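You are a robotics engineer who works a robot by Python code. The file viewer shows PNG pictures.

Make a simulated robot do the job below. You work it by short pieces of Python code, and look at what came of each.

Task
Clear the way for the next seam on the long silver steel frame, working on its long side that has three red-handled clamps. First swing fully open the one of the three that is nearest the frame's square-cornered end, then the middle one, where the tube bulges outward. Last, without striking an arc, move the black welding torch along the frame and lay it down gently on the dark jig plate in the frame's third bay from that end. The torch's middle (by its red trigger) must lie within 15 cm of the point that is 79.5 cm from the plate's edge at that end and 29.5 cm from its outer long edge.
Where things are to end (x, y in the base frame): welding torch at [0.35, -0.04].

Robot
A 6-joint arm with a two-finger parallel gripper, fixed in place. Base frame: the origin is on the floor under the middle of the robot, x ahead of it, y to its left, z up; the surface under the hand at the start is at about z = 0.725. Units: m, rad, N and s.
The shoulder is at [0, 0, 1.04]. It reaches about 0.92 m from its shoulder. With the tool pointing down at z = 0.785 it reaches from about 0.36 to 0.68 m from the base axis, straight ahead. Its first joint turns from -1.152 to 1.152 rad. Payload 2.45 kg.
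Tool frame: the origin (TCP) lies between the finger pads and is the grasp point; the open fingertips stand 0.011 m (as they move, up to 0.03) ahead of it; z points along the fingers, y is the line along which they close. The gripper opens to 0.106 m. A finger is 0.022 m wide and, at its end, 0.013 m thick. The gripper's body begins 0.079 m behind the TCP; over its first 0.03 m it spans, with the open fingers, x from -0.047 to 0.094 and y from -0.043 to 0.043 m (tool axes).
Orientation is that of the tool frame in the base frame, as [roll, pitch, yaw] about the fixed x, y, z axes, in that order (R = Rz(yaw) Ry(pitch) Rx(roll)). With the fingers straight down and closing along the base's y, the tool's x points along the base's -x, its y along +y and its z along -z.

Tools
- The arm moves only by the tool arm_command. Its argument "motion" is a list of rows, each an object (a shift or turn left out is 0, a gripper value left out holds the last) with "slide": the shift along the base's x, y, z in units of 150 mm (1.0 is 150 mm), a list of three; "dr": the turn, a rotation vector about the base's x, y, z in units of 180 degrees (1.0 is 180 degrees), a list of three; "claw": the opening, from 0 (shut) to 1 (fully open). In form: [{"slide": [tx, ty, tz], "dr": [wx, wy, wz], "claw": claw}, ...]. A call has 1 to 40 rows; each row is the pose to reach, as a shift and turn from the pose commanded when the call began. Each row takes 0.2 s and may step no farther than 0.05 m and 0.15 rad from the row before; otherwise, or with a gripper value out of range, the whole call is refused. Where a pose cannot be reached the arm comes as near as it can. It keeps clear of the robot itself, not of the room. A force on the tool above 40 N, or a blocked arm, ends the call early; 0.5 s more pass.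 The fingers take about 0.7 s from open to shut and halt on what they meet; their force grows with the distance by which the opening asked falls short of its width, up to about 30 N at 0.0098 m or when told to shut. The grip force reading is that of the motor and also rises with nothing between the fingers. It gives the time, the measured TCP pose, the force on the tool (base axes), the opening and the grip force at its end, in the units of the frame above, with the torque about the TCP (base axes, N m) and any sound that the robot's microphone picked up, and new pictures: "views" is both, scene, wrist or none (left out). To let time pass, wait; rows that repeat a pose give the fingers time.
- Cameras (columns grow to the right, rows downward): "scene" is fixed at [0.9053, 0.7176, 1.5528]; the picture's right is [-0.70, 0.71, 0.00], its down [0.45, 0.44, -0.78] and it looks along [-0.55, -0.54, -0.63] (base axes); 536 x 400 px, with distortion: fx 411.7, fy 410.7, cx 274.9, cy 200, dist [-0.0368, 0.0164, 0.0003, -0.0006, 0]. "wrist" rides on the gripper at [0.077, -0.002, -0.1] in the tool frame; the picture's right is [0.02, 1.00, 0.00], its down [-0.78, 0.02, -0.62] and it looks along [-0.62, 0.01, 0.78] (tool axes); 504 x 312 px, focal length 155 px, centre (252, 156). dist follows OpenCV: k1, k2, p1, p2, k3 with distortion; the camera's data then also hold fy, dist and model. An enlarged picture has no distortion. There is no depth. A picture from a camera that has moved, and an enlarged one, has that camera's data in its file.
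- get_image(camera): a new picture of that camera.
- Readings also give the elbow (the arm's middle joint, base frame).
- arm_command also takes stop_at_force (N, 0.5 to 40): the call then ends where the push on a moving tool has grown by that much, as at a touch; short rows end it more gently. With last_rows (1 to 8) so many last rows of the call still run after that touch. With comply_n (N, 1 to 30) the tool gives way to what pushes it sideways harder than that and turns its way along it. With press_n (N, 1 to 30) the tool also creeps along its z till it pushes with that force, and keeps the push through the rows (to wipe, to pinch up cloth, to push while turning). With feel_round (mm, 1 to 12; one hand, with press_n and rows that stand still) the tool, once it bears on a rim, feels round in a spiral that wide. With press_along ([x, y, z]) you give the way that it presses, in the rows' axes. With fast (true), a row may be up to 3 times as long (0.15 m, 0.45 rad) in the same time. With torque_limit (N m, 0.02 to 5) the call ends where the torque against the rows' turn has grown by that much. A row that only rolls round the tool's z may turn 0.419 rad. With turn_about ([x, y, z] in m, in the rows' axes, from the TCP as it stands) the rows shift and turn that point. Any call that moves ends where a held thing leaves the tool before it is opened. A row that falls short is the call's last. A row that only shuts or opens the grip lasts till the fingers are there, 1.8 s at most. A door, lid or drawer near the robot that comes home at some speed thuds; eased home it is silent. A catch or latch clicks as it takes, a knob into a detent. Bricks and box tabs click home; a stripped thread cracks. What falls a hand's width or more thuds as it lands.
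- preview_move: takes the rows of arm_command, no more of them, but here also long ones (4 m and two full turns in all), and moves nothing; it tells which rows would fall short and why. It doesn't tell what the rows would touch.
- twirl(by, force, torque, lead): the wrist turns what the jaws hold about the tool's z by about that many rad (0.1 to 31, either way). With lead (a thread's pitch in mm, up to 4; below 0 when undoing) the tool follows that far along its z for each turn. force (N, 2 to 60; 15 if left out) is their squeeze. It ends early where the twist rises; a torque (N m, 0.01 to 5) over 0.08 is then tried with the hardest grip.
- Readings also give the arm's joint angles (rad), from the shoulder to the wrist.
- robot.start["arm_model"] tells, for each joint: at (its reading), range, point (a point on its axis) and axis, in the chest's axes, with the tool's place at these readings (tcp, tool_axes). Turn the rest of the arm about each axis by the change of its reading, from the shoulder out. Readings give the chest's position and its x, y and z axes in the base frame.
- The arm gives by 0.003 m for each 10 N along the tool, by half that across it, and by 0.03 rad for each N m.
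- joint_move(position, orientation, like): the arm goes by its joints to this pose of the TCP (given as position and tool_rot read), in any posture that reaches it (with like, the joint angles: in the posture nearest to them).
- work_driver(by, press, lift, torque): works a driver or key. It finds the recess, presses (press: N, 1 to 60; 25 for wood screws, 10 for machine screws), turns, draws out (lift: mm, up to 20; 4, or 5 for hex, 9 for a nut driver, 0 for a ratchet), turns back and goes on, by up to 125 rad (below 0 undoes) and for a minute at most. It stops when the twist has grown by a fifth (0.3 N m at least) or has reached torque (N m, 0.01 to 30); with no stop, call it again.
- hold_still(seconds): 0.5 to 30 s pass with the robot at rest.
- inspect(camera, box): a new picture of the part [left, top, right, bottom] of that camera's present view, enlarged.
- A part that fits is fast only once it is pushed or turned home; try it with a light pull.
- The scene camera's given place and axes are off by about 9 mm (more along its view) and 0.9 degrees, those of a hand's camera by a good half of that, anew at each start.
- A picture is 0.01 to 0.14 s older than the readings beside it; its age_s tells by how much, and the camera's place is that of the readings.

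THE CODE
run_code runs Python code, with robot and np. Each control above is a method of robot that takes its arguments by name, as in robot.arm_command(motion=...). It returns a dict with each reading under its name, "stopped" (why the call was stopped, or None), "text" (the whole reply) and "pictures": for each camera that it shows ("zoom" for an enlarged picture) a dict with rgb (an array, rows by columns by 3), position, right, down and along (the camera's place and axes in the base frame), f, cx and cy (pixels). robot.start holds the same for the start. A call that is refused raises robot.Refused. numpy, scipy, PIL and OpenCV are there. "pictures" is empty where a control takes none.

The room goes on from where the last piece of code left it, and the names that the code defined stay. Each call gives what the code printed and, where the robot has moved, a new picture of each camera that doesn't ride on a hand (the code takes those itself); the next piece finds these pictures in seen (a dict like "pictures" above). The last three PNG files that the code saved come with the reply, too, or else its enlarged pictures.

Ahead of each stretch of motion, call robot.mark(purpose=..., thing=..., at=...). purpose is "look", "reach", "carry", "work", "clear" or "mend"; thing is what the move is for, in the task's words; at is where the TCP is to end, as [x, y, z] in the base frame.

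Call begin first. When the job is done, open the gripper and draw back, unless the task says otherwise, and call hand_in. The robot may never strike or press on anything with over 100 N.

Request:
begin()

```text
The code runs in /workdir/runs/start0.
time: 0.0
position: [0.3742, 0.1127, 1.1166]
tool_rot: [-3.141, 0.001, 3.141]
contact_force: [-0.3, -0.3, -0.4]
ft_torque: [-0.03, 0.01, 0.0]
width: 0.106
grip_force: 0.1
joint angles: [-0.293, 0.009, 0.0, 1.607, -0.002, 1.569, 0.293]
elbow: [0.0036, 0.0029, 1.354]
chest position: [0.0011, 0.0004, 1.0396]
chest axes: [[1.0, 0.0, 0.0], [0.0, 1.0, 0.0], [0.0, 0.0, 1.0]]
at 0 s; pictures: scene
```

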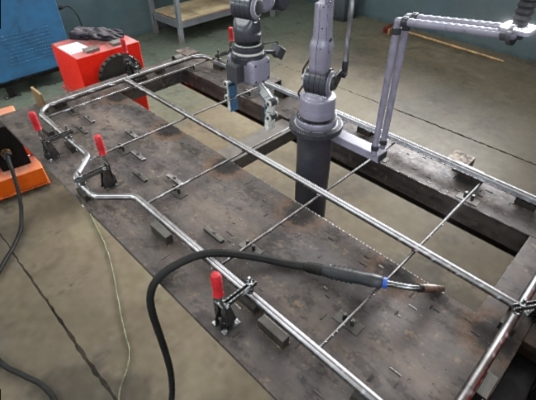

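```python
print(robot.start.keys())
print(robot.start['text'])
print(robot.start['arm_model'])
from PIL import Image
import os
def save(p,name,scale=1):
    im=Image.fromarray(p['rgb'].astype(np.uint8))
    if scale!=1: im=im.resize((int(im.width*scale),int(im.height*scale)),Image.LANCZOS)
    im.save(name)
s=robot.get_image(camera='scene')['pictures']
print({k:v for k,v in s['scene'].items() if k!='rgb'})
S0=s['scene']
save(S0,'s0.png',2.5)
w=robot.get_image(camera='wrist')['pictures']
W0=w['wrist']
print({k:v for k,v in W0.items() if k!='rgb'})
save(W0,'w0.png',2.5)
```

```text
dict_keys(['stopped', 'text', 'time', 'position', 'tool_rot', 'contact_force', 'ft_torque', 'width', 'grip_force', 'joint angles', 'elbow', 'chest position', 'chest axes', 'pictures', 'arm_model'])
time: 0.0
position: [0.3742, 0.1127, 1.1166]
tool_rot: [-3.141, 0.001, 3.141]
contact_force: [-0.3, -0.3, -0.4]
ft_torque: [-0.03, 0.01, 0.0]
width: 0.106
grip_force: 0.1
joint angles: [-0.293, 0.009, 0.0, 1.607, -0.002, 1.569, 0.293]
elbow: [0.0036, 0.0029, 1.354]
chest position: [0.0011, 0.0004, 1.0396]
chest axes: [[1.0, 0.0, 0.0], [0.0, 1.0, 0.0], [0.0, 0.0, 1.0]]
{'at': [-0.29322, 0.00873, 0.0, 1.6078, -0.00175, 1.56905, 0.29391], 'range': [[-1.11701, 1.11701], [-0.90757, 1.46608], [0.0, 0.0], [0.48869, 2.9147], [-2.86234, 2.86234], [-2.00713, 2.00713], [-3.00197, 3.00197]], 'point': [[0.0, 0.0, -0.115], [0.0, 0.0, 0.0], [0.0008, 0.0002, 0.0936], [0.0026, 0.0008, 0.312], [0.2781, 0.084, 0.3013], [0.3739, 0.1129, 0.3013], [0.374, 0.1128, 0.2373]], 'axis': [[0.0, 0.0, -1.0], [0.0, 0.0, 0.0], [0.0, 0.0, 0.0], [0.0, 0.0, 0.0], [0.9573, 0.2891, 0.0], [-0.2891, 0.9573, -0.0017], [0.0021, -0.0011, -1.0]], 'slides': [False, False, False, False, False, False, False], 'tcp': [0.3744, 0.1126, 0.0753], 'tool_axes':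 [[-1.0, 0.0007, -0.0021], [0.0007, 1.0, -0.0011], [0.0021, -0.0011, -1.0]]}
{'position': array([0.9053, 0.7176, 1.5528]), 'right': array([-0.6997,  0.7144,  0.    ]), 'down': array([ 0.4503,  0.441 , -0.7764]), 'along': array([-0.5546, -0.5433, -0.6303]), 'f': 411.7, 'cx': 274.9, 'cy': 200.0, 'fy': 410.7, 'dist': array([-0.0368,  0.0164,  0.0003, -0.0006,  0.    ]), 'model': 'radial', 'age_s': 0.077}
{'position': array([0.2981, 0.112 , 1.2158]), 'right': array([-0.0212,  0.9998, -0.001 ]), 'down': array([0.7822, 0.0172, 0.6228]), 'along': array([ 0.6226,  0.0124, -0.7824]), 'f': 155.2, 'cx': 252.0, 'cy': 156.0, 'age_s': 0.099}
at 0 s; pictures: s0.png, w0.png
```

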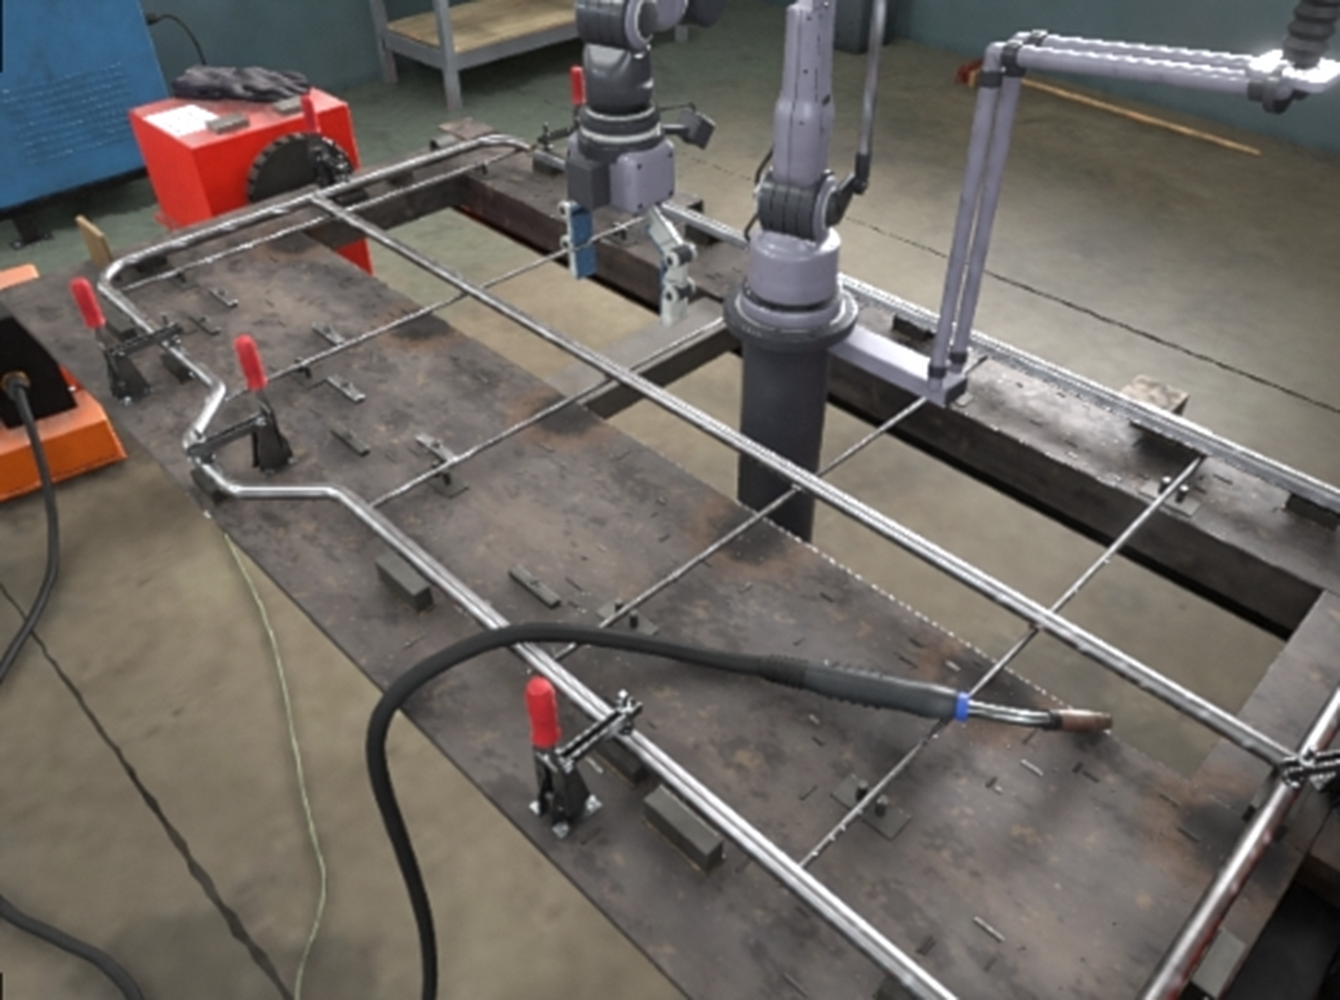

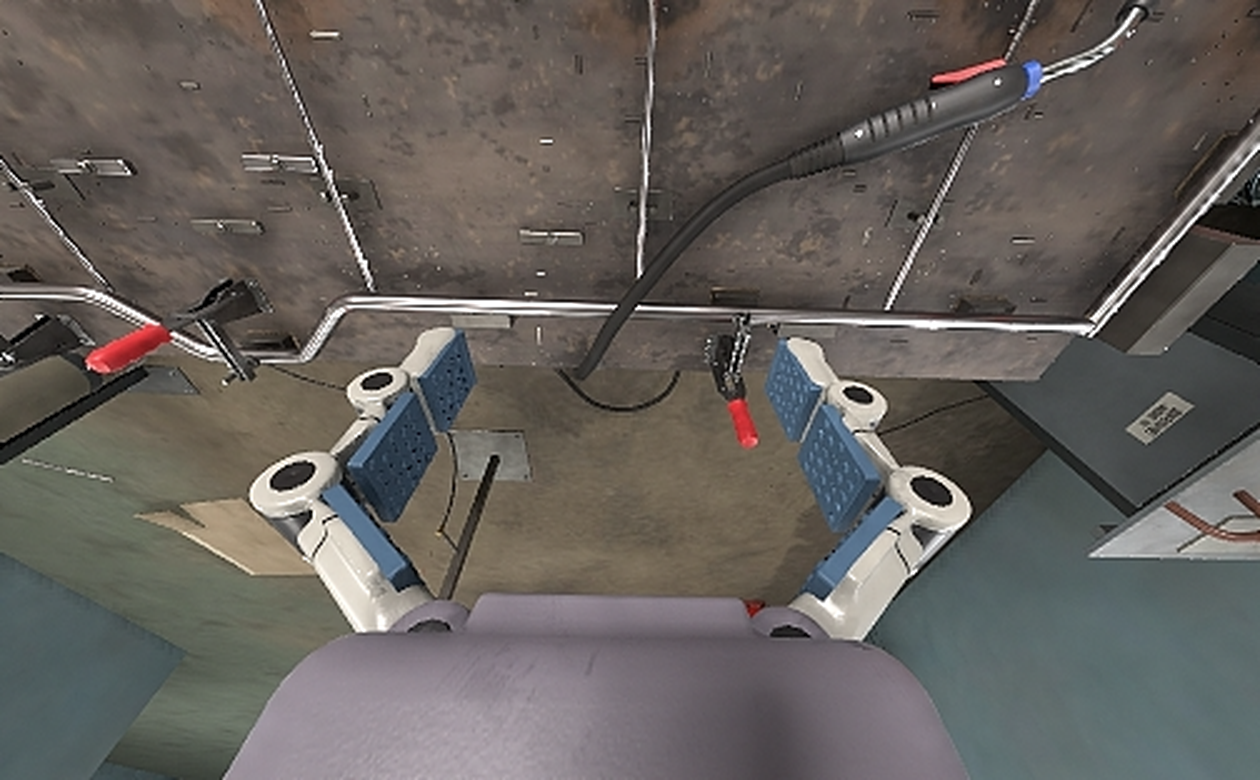

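```python
import cv2
def ray(p,u,v):
    if 'dist' in p and p.get('dist') is not None:
        K=np.array([[p['f'],0,p['cx']],[0,p.get('fy',p['f']),p['cy']],[0,0,1.]])
        x,y=cv2.undistortPoints(np.array([[[u,v]]],float),K,np.array(p['dist'],float))[0,0]
    else:
        x=(u-p['cx'])/p['f']; y=(v-p['cy'])/p.get('fy',p['f'])
    d=x*np.array(p['right'])+y*np.array(p['down'])+np.array(p['along'])
    return np.array(p['position'],float),d/np.linalg.norm(d)
def onz(p,u,v,z):
    o,d=ray(p,u,v); return o+d*(z-o[2])/d[2]
def proj(p,P):
    q=np.array(P,float)-p['position']; x=q@p['right']/(q@p['along']); y=q@p['down']/(q@p['along'])
    if 'dist' in p:
        k1,k2,p1,p2,k3=p['dist']; r2=x*x+y*y; c=1+k1*r2+k2*r2*r2
        x,y=x*c+2*p1*x*y+p2*(r2+2*x*x), y*c+p1*(r2+2*y*y)+2*p2*x*y
    return np.array([p['cx']+p['f']*x,p['cy']+p.get('fy',p['f'])*y])
def tri(*obs):
    A=np.zeros((3,3));b=np.zeros(3);R=[]
    for p,u,v in obs:
        o,d=ray(p,u,v);M=np.eye(3)-np.outer(d,d);A+=M;b+=M@o;R.append((o,M))
    P=np.linalg.solve(A,b)
    return P,[round(float(np.linalg.norm(M@(P-o))),4) for o,M in R]
np.set_printoptions(precision=4,suppress=True)
def zoom(cam,box,name=None):
    r=robot.inspect(camera=cam,box=box)['pictures']['zoom']
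    if name: save(r,name)
    return r
Z1=zoom('scene',[190,255,280,345],'z1.png')
print(Z1['rgb'].shape,{k:v for k,v in Z1.items() if k!='rgb'})
Z2=zoom('scene',[55,120,145,210],'z2.png')
Z3=zoom('wrist',[260,110,340,190],'z3.png')
print(Z3['rgb'].shape,{k:v for k,v in Z3.items() if k!='rgb'})
```

```text
(396, 536, 3) {'position': array([0.9053, 0.7176, 1.5528]), 'right': array([-0.6997,  0.7144,  0.    ]), 'down': array([ 0.4503,  0.441 , -0.7764]), 'along': array([-0.5546, -0.5433, -0.6303]), 'f': 1791.3, 'cx': 442.2, 'cy': -240.2, 'age_s': 0.077}
(312, 504, 3) {'position': array([0.2981, 0.112 , 1.2158]), 'right': array([-0.0212,  0.9998, -0.001 ]), 'down': array([0.7822, 0.0172, 0.6228]), 'along': array([ 0.6226,  0.0124, -0.7824]), 'f': 605.2, 'cx': 64.8, 'cy': 179.4, 'age_s': 0.099}
at 0 s; pictures: z1.png, z2.png, z3.png
```

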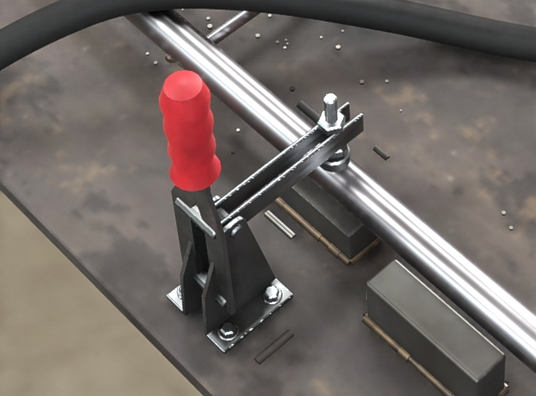

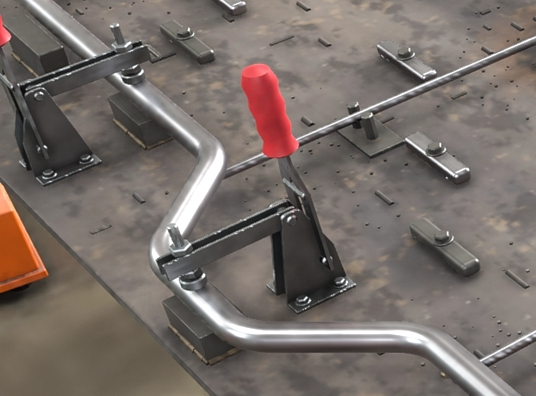

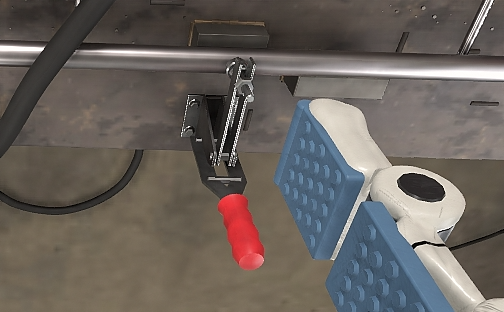

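```python
def zs(cam,box,name,scale=2):
    r=robot.inspect(camera=cam,box=box)['pictures']['zoom']; save(r,name,scale); return r
Z1b=zs('scene',[200,265,260,340],'z1.png')
Z2b=zs('scene',[70,130,125,195],'z2.png')
Z4=zs('wrist',[25,100,115,160],'z3.png')
```

```text
at 0 s; pictures: z1.png, z2.png, z3.png
```

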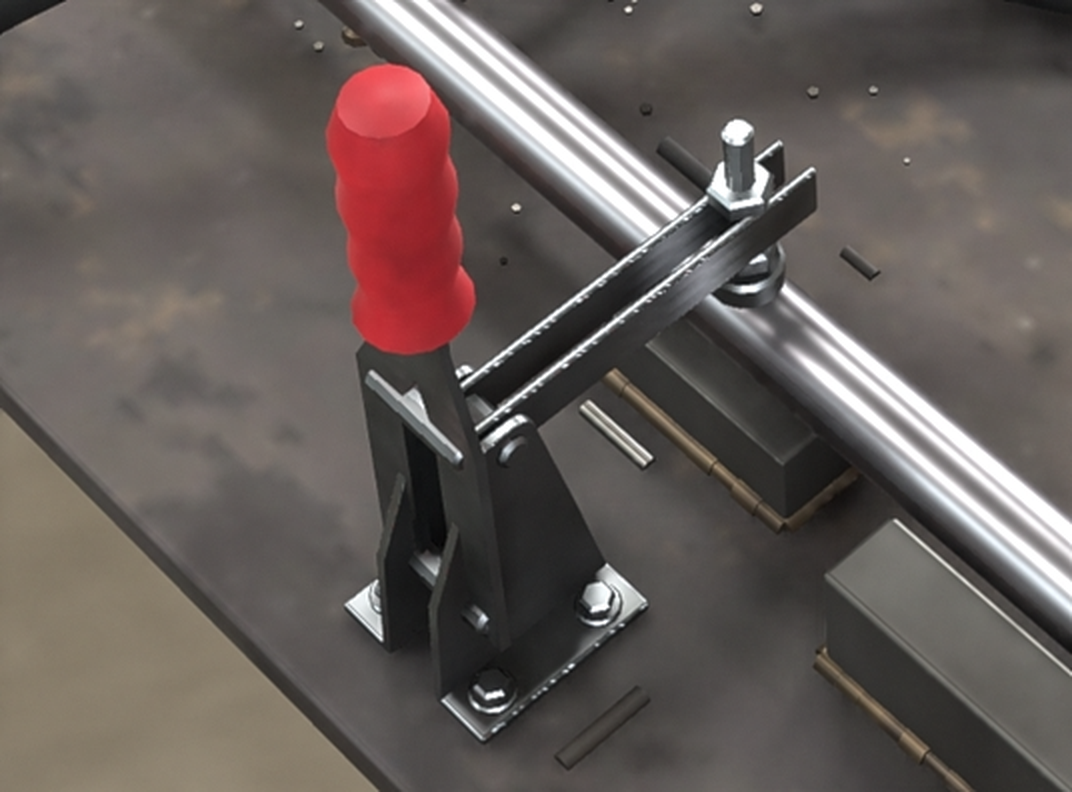

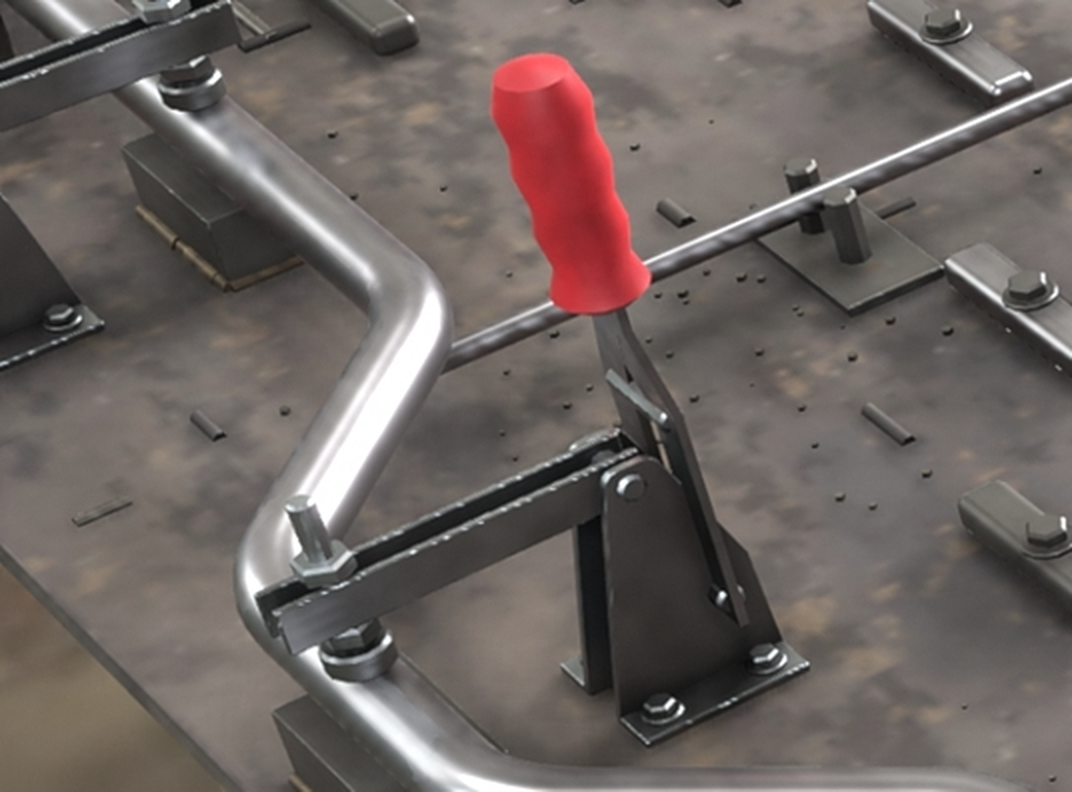

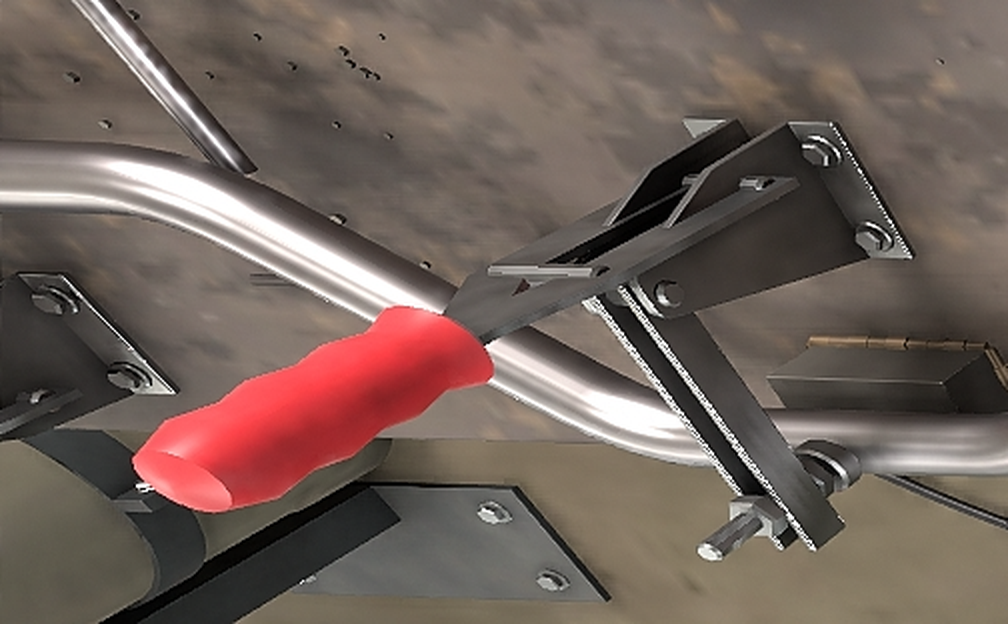

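```python
def h(p,u,v,s=2): return (p,(u+.5)/s-.5,(v+.5)/s-.5)
print('mid clamp')
for n,a,b in [('top',(531,74),(184,481)),('bolt rear',(766,655),(818,151)),('bolt front',(662,706),(870,239)),('pivot',(720,598),(757,183)),('armpivot',(630,487),(668,294)),('spindle',(301,504),(710,551)),('corner rear',(809,664),(833,123)),('corner front',(647,742),(914,256))]:
    print(n,*tri(h(Z2b,*a),h(Z4,*b)), onz(*h(Z2b,*a),0.728), onz(*h(Z4,*b),0.728))
print('near clamp')
for n,a,b in [('top',(384,101),(251,262)),('spindle',(737,130),(249,99))]:
    print(n,*tri(h(Z1b,*a),(Z3,*b)))
for n,a in [('corner',(485,738)),('corner',(648,604)),('corner',(346,605))]:
    print(n,onz(*h(Z1b,*a),0.728))
Z5=zs('scene',[290,240,455,320],'z1.png')
Z6=zs('wrist',[300,0,470,90],'z2.png')
Z3b=zs('wrist',[270,120,320,182],'z3.png')
```

```text
mid clamp
top [ 0.5176 -0.3884  0.9291] [0.013, 0.013] [ 0.3842 -0.7805  0.728 ] [ 0.6562 -0.6965  0.728 ]
bolt rear [ 0.5107 -0.3643  0.7655] [0.0111, 0.0111] [ 0.4904 -0.4352  0.728 ] [ 0.5214 -0.3873  0.728 ]
bolt front [ 0.54   -0.3661  0.764 ] [0.0107, 0.0107] [ 0.5221 -0.4342  0.728 ] [ 0.5521 -0.3882  0.728 ]
pivot [ 0.5145 -0.3737  0.7804] [0.0117, 0.0117] [ 0.4859 -0.469   0.728 ] [ 0.5329 -0.4135  0.728 ]
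armpivot [ 0.5284 -0.3743  0.8218] [0.0116, 0.0116] [ 0.477  -0.5379  0.728 ] [ 0.5742 -0.4682  0.728 ]
spindle [ 0.6011 -0.3894  0.8451] [0.0116, 0.0116] [ 0.5477 -0.5979  0.728 ] [ 0.6849 -0.523   0.728 ]
corner rear [ 0.503  -0.3575  0.7624] [0.0108, 0.0108] [ 0.4841 -0.4229  0.728 ] [ 0.5119 -0.3771  0.728 ]
corner front [ 0.5482 -0.3604  0.7596] [0.011, 0.011] [ 0.5328 -0.4222  0.728 ] [ 0.558 -0.377  0.728]
near clamp
top [0.602  0.2503 0.9202] [0.0027, 0.0027]
spindle [0.5172 0.2512 0.8406] [0.0041, 0.0041]
corner [0.6065 0.2668 0.728 ]
corner [0.5593 0.2669 0.728 ]
corner [0.6065 0.2191 0.728 ]
at 0 s; pictures: z1.png, z2.png, z3.png
```

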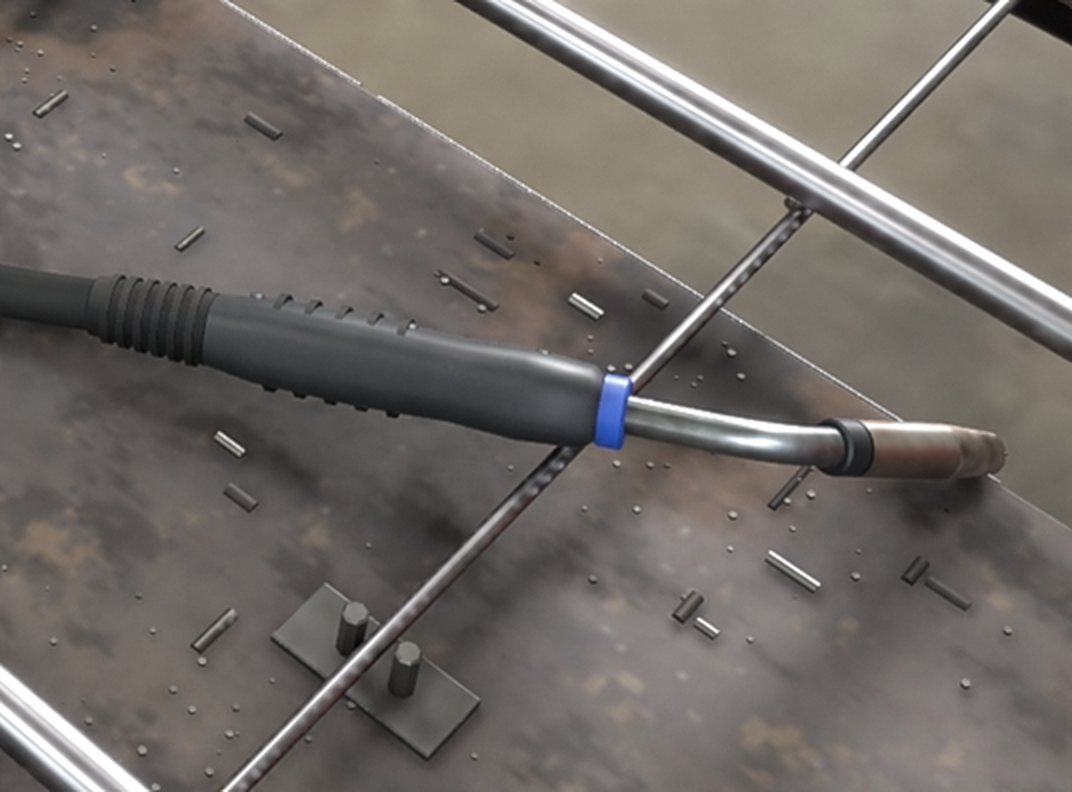

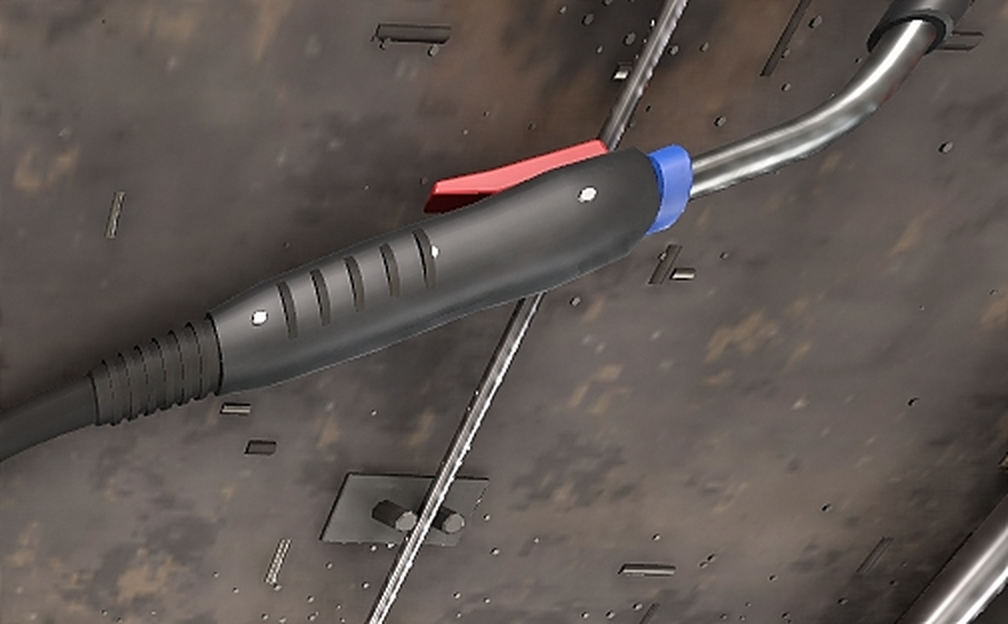

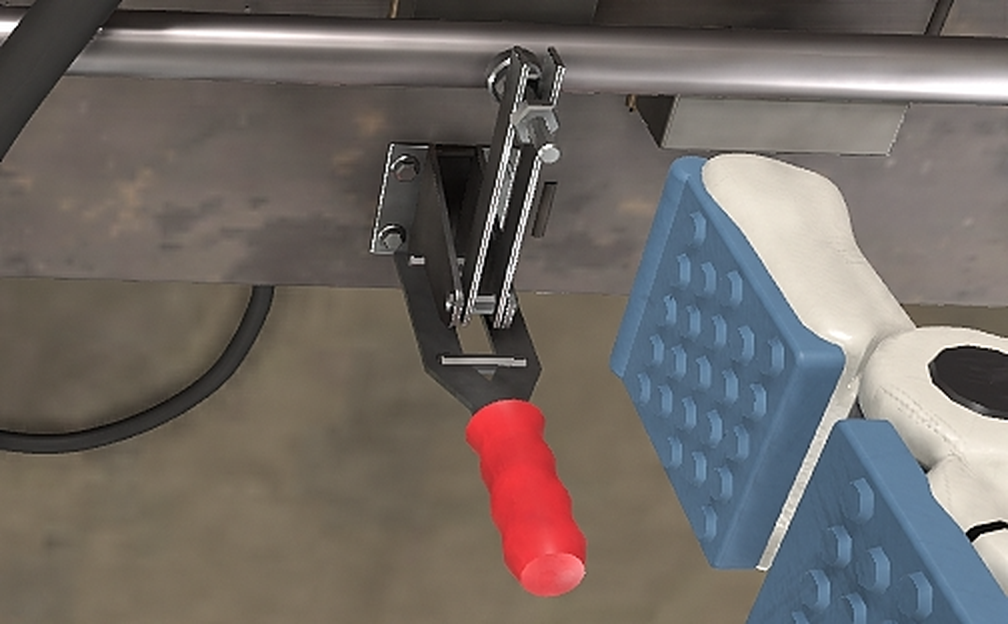

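```python
def mosaic(cam,k=4,region=None):
    base=robot.get_image(camera=cam)['pictures'][cam]
    H,W=base['rgb'].shape[:2]
    f=base['f']*k; cx=(base['cx']+.5)*k-.5; cy=(base['cy']+.5)*k-.5
    out=np.zeros((H*k,W*k,3),np.uint8)
    bw,bh=W/k,H/k
    l0,t0,r0,b0=region or (0,0,W,H)
    nx=max(1,int(np.ceil((r0-l0-bw)/(bw*0.9)))+1); ny=max(1,int(np.ceil((b0-t0-bh)/(bh*0.9)))+1)
    for t in np.linspace(t0,max(t0,b0-bh),ny):
        for l in np.linspace(l0,max(l0,r0-bw),nx):
            z=robot.inspect(camera=cam,box=[int(l),int(t),min(W,int(l+bw)),min(H,int(t+bh))])['pictures']['zoom']
            s=f/z['f']
            M=np.array([[s,0,cx-s*z['cx']],[0,s,cy-s*z['cy']]])
            wv=cv2.warpAffine(z['rgb'].astype(np.uint8),M,(W*k,H*k),flags=cv2.INTER_CUBIC,borderMode=cv2.BORDER_REPLICATE)
            m=cv2.warpAffine(np.ones(z['rgb'].shape[:2],np.uint8),M,(W*k,H*k),flags=cv2.INTER_NEAREST)>0
            out[m]=wv[m]
    return dict(rgb=out,position=np.array(z['position']),right=np.array(z['right']),down=np.array(z['down']),along=np.array(z['along']),f=f,cx=cx,cy=cy)
import time
t=time.time()
MS0=mosaic('scene',4); MW0=mosaic('wrist',4)
print(time.time()-t)
def rect(p,z=0.725,x0=0.1,x1=0.75,y0=-0.75,y1=0.8,res=0.001):
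    X,Y=np.meshgrid(np.arange(x0,x1,res),np.arange(y0,y1,res),indexing='ij')
    q=np.stack([X,Y,np.full_like(X,z)],-1)-p['position']
    d=q@p['along']
    u=p['cx']+p['f']*(q@p['right'])/d; v=p['cy']+p['f']*(q@p['down'])/d
    u[d<=0]=-1
    return cv2.remap(p['rgb'],u.astype(np.float32),v.astype(np.float32),cv2.INTER_LINEAR)
RS=rect(MS0);RW=rect(MW0)
Image.fromarray(np.vstack([RS,RW])).save('r.png')
save(MS0,'ms.png');save(MW0,'mw.png')
```

```text
29.257692575454712
at 0 s; pictures: r.png
```

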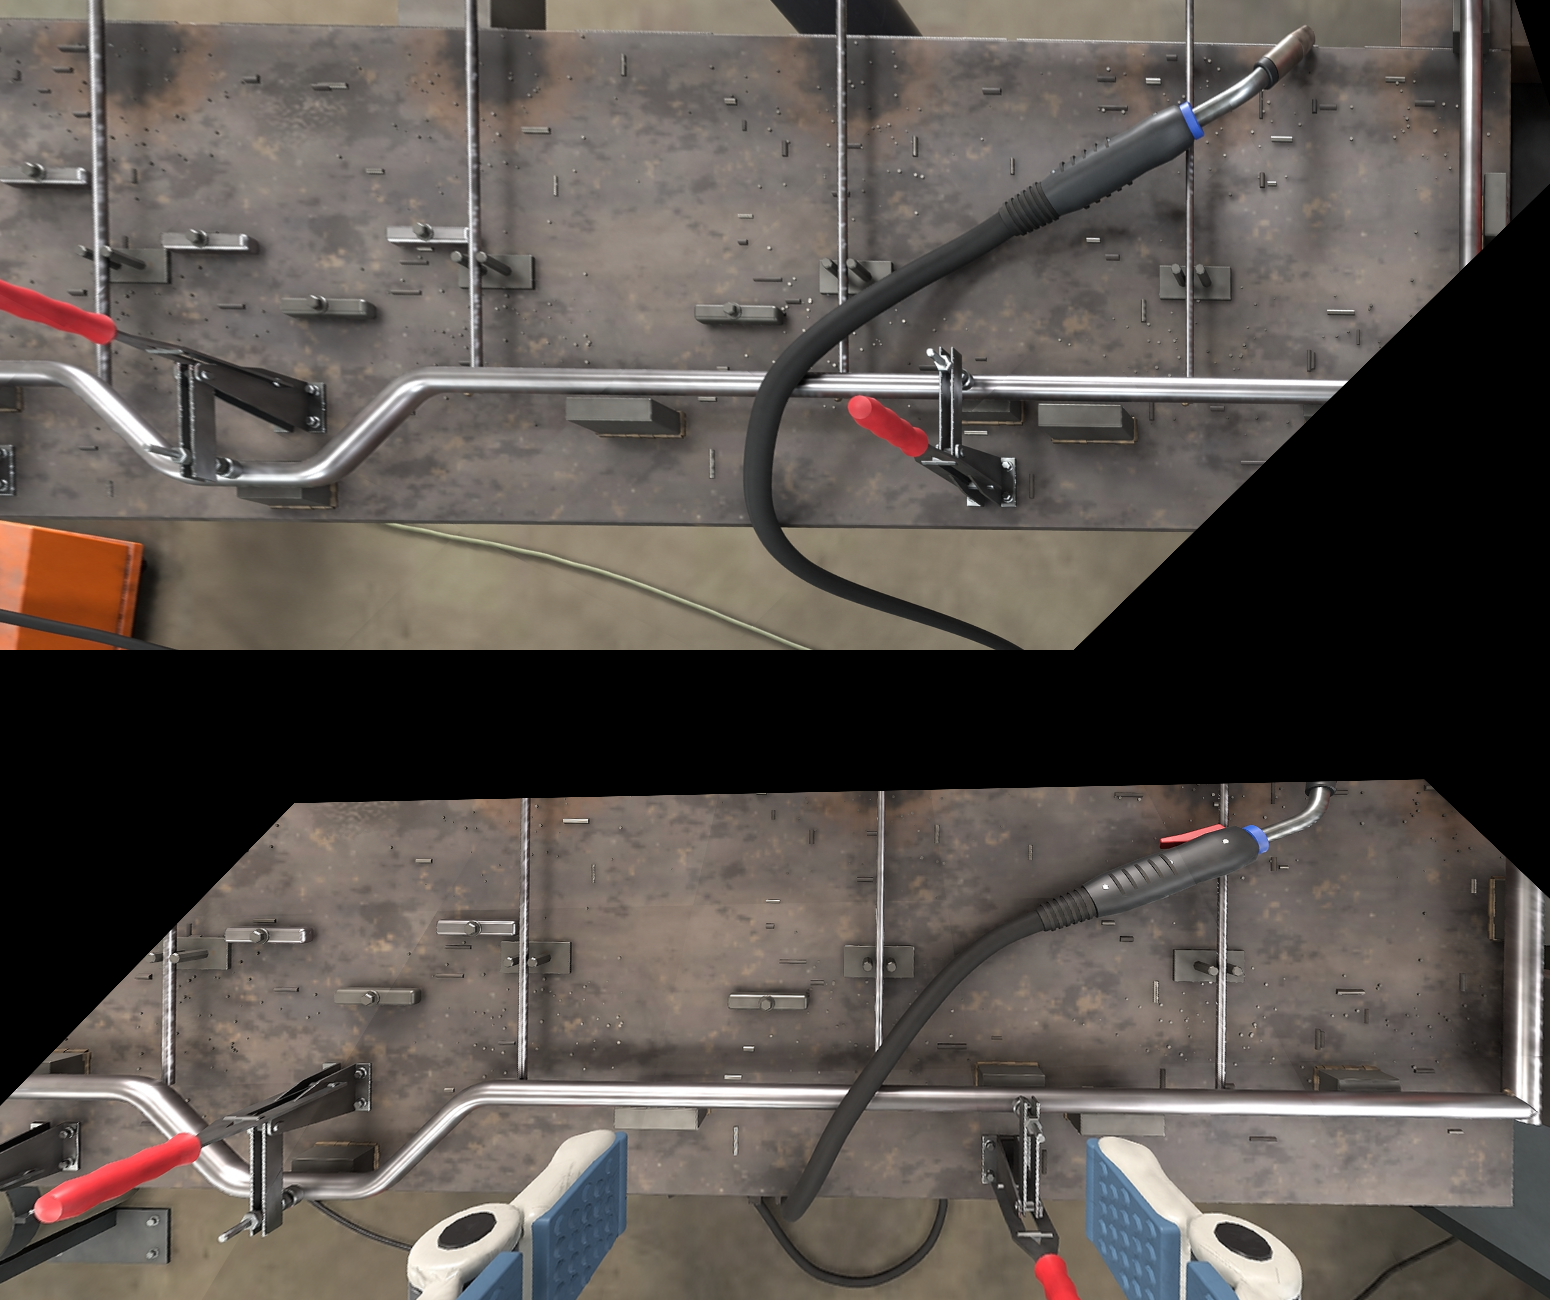

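```python
from scipy.spatial.transform import Rotation as Rot
from scipy.optimize import least_squares
def prep(im):
    g=cv2.cvtColor(im,cv2.COLOR_RGB2GRAY).astype(np.float32)
    return cv2.GaussianBlur(g,(0,0),1.2)-cv2.GaussianBlur(g,(0,0),8)
def match(pa,pb,z=0.725,sr=70,hs=22,step=25,thr=0.6):
    A=rect(pa,z);B=rect(pb,z);a=prep(A);b=prep(B);out=[]
    for i in range(50,520,step):
        for j in range(hs,1500,step):
            T=a[i-hs:i+hs+1,j-hs:j+hs+1]
            if (A[i-hs:i+hs+1,j-hs:j+hs+1].sum(-1)==0).any() or T.std()>9 or T.std()<1: continue
            i0=max(0,i-hs-sr);j0=max(0,j-hs-sr)
            S=b[i0:i+hs+sr+1,j0:j+hs+sr+1]
            r=cv2.matchTemplate(S,T,cv2.TM_CCOEFF_NORMED)
            _,mx,_,(jj,ii)=cv2.minMaxLoc(r)
            if mx<thr or ii in(0,r.shape[0]-1) or jj in (0,r.shape[1]-1): continue
            di=.5*(r[ii-1,jj]-r[ii+1,jj])/(r[ii-1,jj]-2*mx+r[ii+1,jj]); dj=.5*(r[ii,jj-1]-r[ii,jj+1])/(r[ii,jj-1]-2*mx+r[ii,jj+1])
            Pa=[0.1+i*.001,-.75+j*.001,z];Pb=[0.1+(i0+ii+hs+di)*.001,-.75+(j0+jj+hs+dj)*.001,z]
            out.append([*proj(pa,Pa),*proj(pb,Pb),*Pa[:2],*Pb[:2],mx])
    out=np.array(out)
    Hh,m=cv2.findHomography(out[:,4:6]*1000,out[:,6:8]*1000,cv2.RANSAC,1.5)
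    return out[m[:,0]>0],len(out)
M0,n=match(MS0,MW0); print(len(M0),n, M0[:,4:6].min(0),M0[:,4:6].max(0))
def adj(p,dp,dr):
    q=dict(p);R=Rot.from_rotvec(dr).as_matrix()
    q['position']=np.array(p['position'])+dp
    for k in('right','down','along'): q[k]=R@np.array(p[k])
    return q
def adjw(p,x):  # correction in the camera's own axes
    C=np.array([p['right'],p['down'],p['along']]).T
    return adj(p,C@x[:3],C@x[3:6])
pairs=[(h(Z2b,*a),h(Z4,*b)) for a,b in [((531,74),(184,481)),((766,655),(818,151)),((662,706),(870,239)),((630,487),(668,294)),((301,504),(710,551))]]
pairs+=[(h(Z1b,384,101),h(Z3b,553,575)),(h(Z1b,737,130),h(Z3b,548,153))]
def res(x):
    cs=lambda p:adj(p,x[:3],x[3:6]); cw=lambda p:adjw(p,x[6:12]); z=0.725+x[12]
    r=[x[:3]/.007,x[3:6]/.01,x[6:9]/.003,x[9:12]/.006,[x[12]/.003]]
    s=cs(MS0);w=cw(MW0)
    for m in M0[::2]:
        r.append((onz(s,m[0],m[1],z)-onz(w,m[2],m[3],z))[:2]/.001)
    for a,b in pairs:
        r.append(np.array(tri((cs(a[0]),*a[1:]),(cw(b[0]),*b[1:]))[0]*0)[:1])
        o1,d1=ray(cs(a[0]),*a[1:]);o2,d2=ray(cw(b[0]),*b[1:]);n=np.cross(d1,d2);r.append([(o1-o2)@n/np.linalg.norm(n)/.001])
    return np.concatenate(r)
sol=least_squares(res,np.zeros(13),x_scale=.01);X=sol.x
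print(X,np.std(sol.fun), np.sqrt(np.diag(np.linalg.inv(sol.jac.T@sol.jac))))
cs=lambda p:adj(p,X[:3],X[3:6]); cw=lambda p:adjw(p,X[6:12])
for a,b in pairs: print(tri((cs(a[0]),*a[1:]),(cw(b[0]),*b[1:])))
Image.fromarray(np.vstack([rect(cs(MS0),.725+X[12]),rect(cw(MW0),.725+X[12])])).save('r.png')
```

```text
176 393 [ 0.25  -0.603] [0.6   0.672]
[ 0.0042 -0.0079 -0.0016  0.0177 -0.0171 -0.0004  0.0015 -0.0001 -0.001
  0.0002  0.0011 -0.0062 -0.0004] 0.4511283599900438 [0.0047 0.0046 0.0038 0.0013 0.0013 0.0045 0.0028 0.0026 0.0026 0.0019
 0.003  0.0035 0.0026]
(array([ 0.529 , -0.4029,  0.9062]), [0.0001, 0.0001])
(array([ 0.5233, -0.386 ,  0.7305]), [0.0002, 0.0002])
(array([ 0.5536, -0.386 ,  0.7307]), [0.0001, 0.0001])
(array([ 0.5411, -0.393 ,  0.792 ]), [0.0001, 0.0001])
(array([ 0.6153, -0.4034,  0.8204]), [0.0001, 0.0001])
(array([0.6164, 0.2574, 0.9068]), [0.0001, 0.0001])
(array([0.5294, 0.2573, 0.8209]), [0.0001, 0.0001])
at 0 s; pictures: r.png
```

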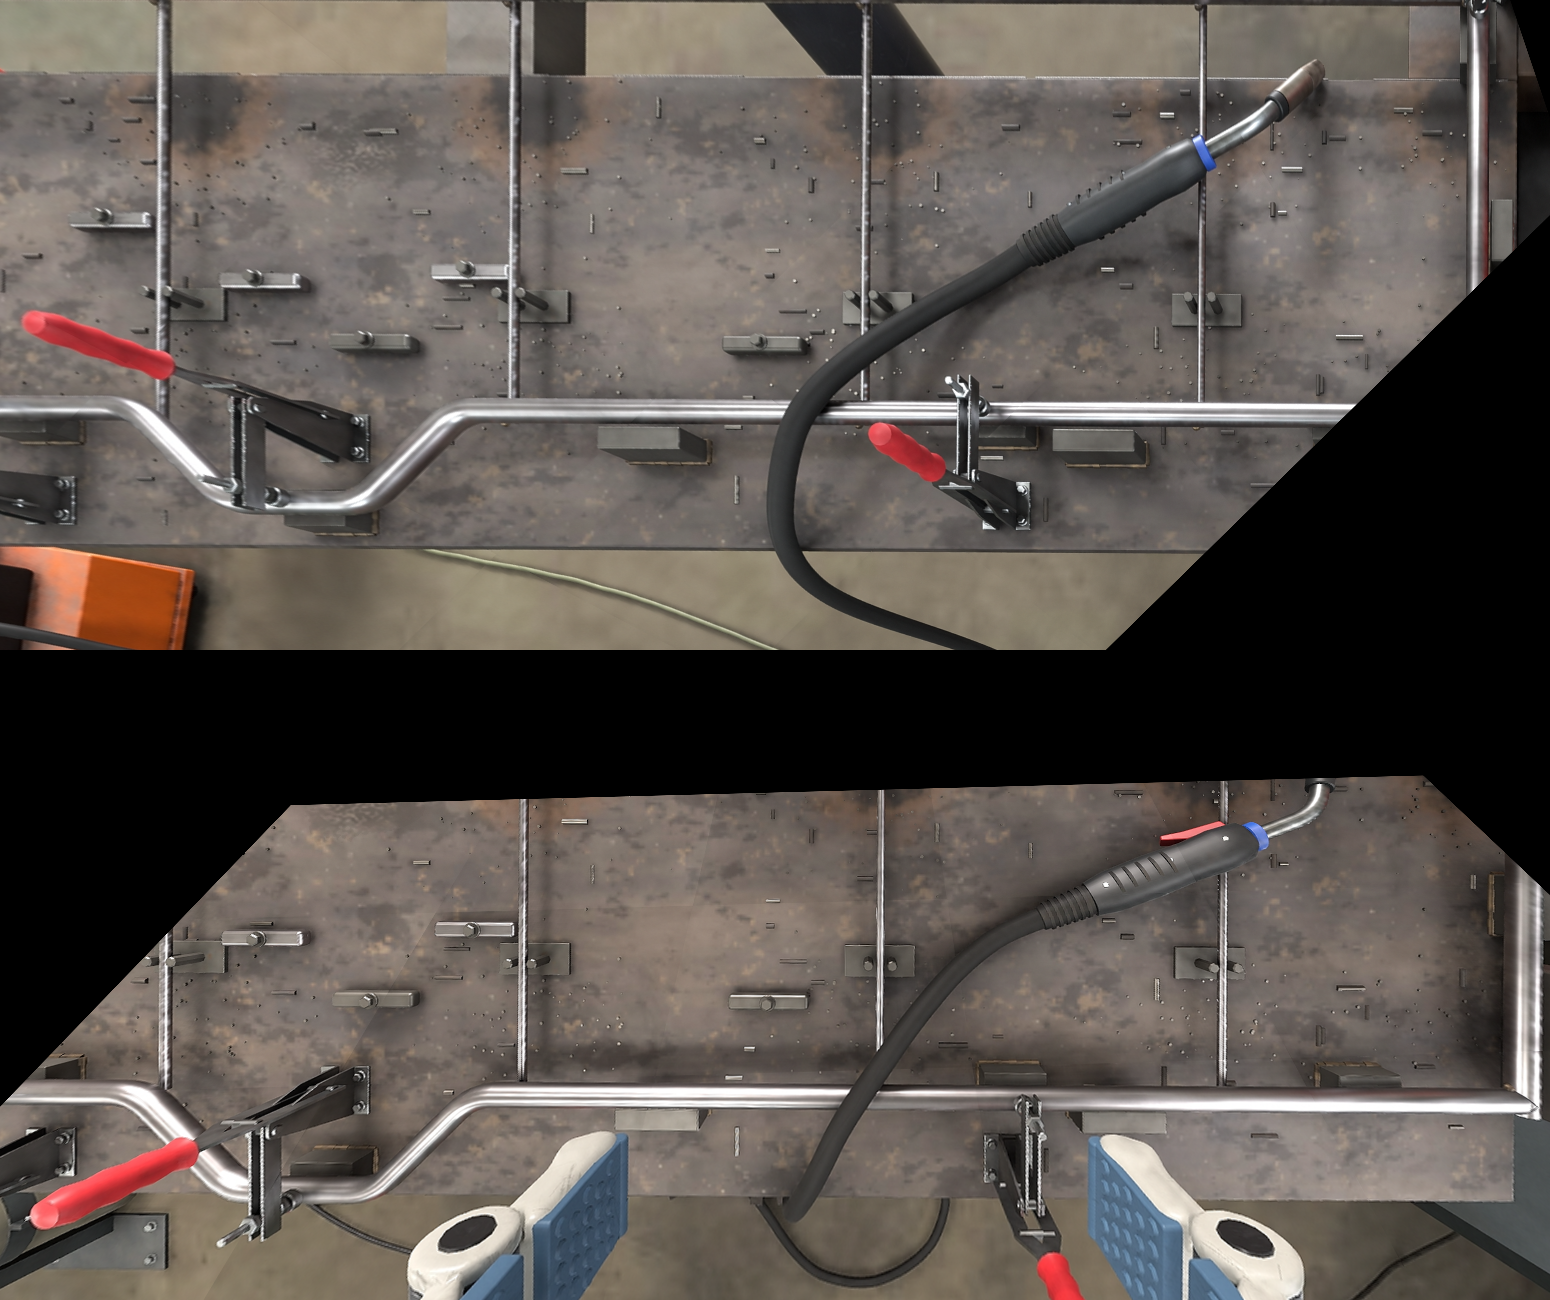

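```python
def T2(a,b): return tri((cs(a[0]),*a[1:]),(cw(b[0]),*b[1:]))
def ony(p,u,v,y):
    o,d=ray(p,u,v); return o+d*(y-o[1])/d[1]
print('mid pivot',T2(h(Z2b,720,598),h(Z4,750,183)))
print('mid strap end',T2(h(Z2b,741,622),h(Z4,795,184)))
print('mid bar tip',T2(h(Z2b,280,612),h(Z4,815,549)))
print('near bar tip',T2(h(Z1b,812,170),h(Z3b,560,68)))
for n,uv,y in [('pivot',(478,618),.2574+.014),('pivot mid',(427,567),.2574),('armpiv',(512,453),.2574+.012),('bolt',(490,688),.2574+.017),('bolt',(597,598),.2574+.017)]:
    a=h(Z1b,*uv); print(n,ony(cs(a[0]),a[1],a[2],y))
d=np.linalg.norm(np.array([0.6164,0.2574,0.895])-cs(MS0)['position'])
print('dia',(450-327)/2/Z1b['f']*d*0.98)
G=zs('scene',[205,0,305,135],'z1.png')
G2=zs('scene',[100,20,250,90],'z2.png')
G3=zs('scene',[0,230,200,400],'z3.png')
```

```text
mid pivot (array([ 0.5269, -0.3963,  0.7465]), [0.0003, 0.0003])
mid strap end (array([ 0.5276, -0.3842,  0.7452]), [0.0, 0.0])
mid bar tip (array([ 0.6309, -0.3968,  0.7987]), [0.0, 0.0])
near bar tip (array([0.5136, 0.2629, 0.7981]), [0.0002, 0.0002])
pivot [0.6208 0.2714 0.7526]
pivot mid [0.6224 0.2574 0.7583]
armpiv [0.6056 0.2694 0.7941]
bolt [0.6222 0.2744 0.7309]
bolt [0.5917 0.2744 0.7312]
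dia 0.02381770733931569
at 0 s; pictures: z1.png, z2.png, z3.png
```

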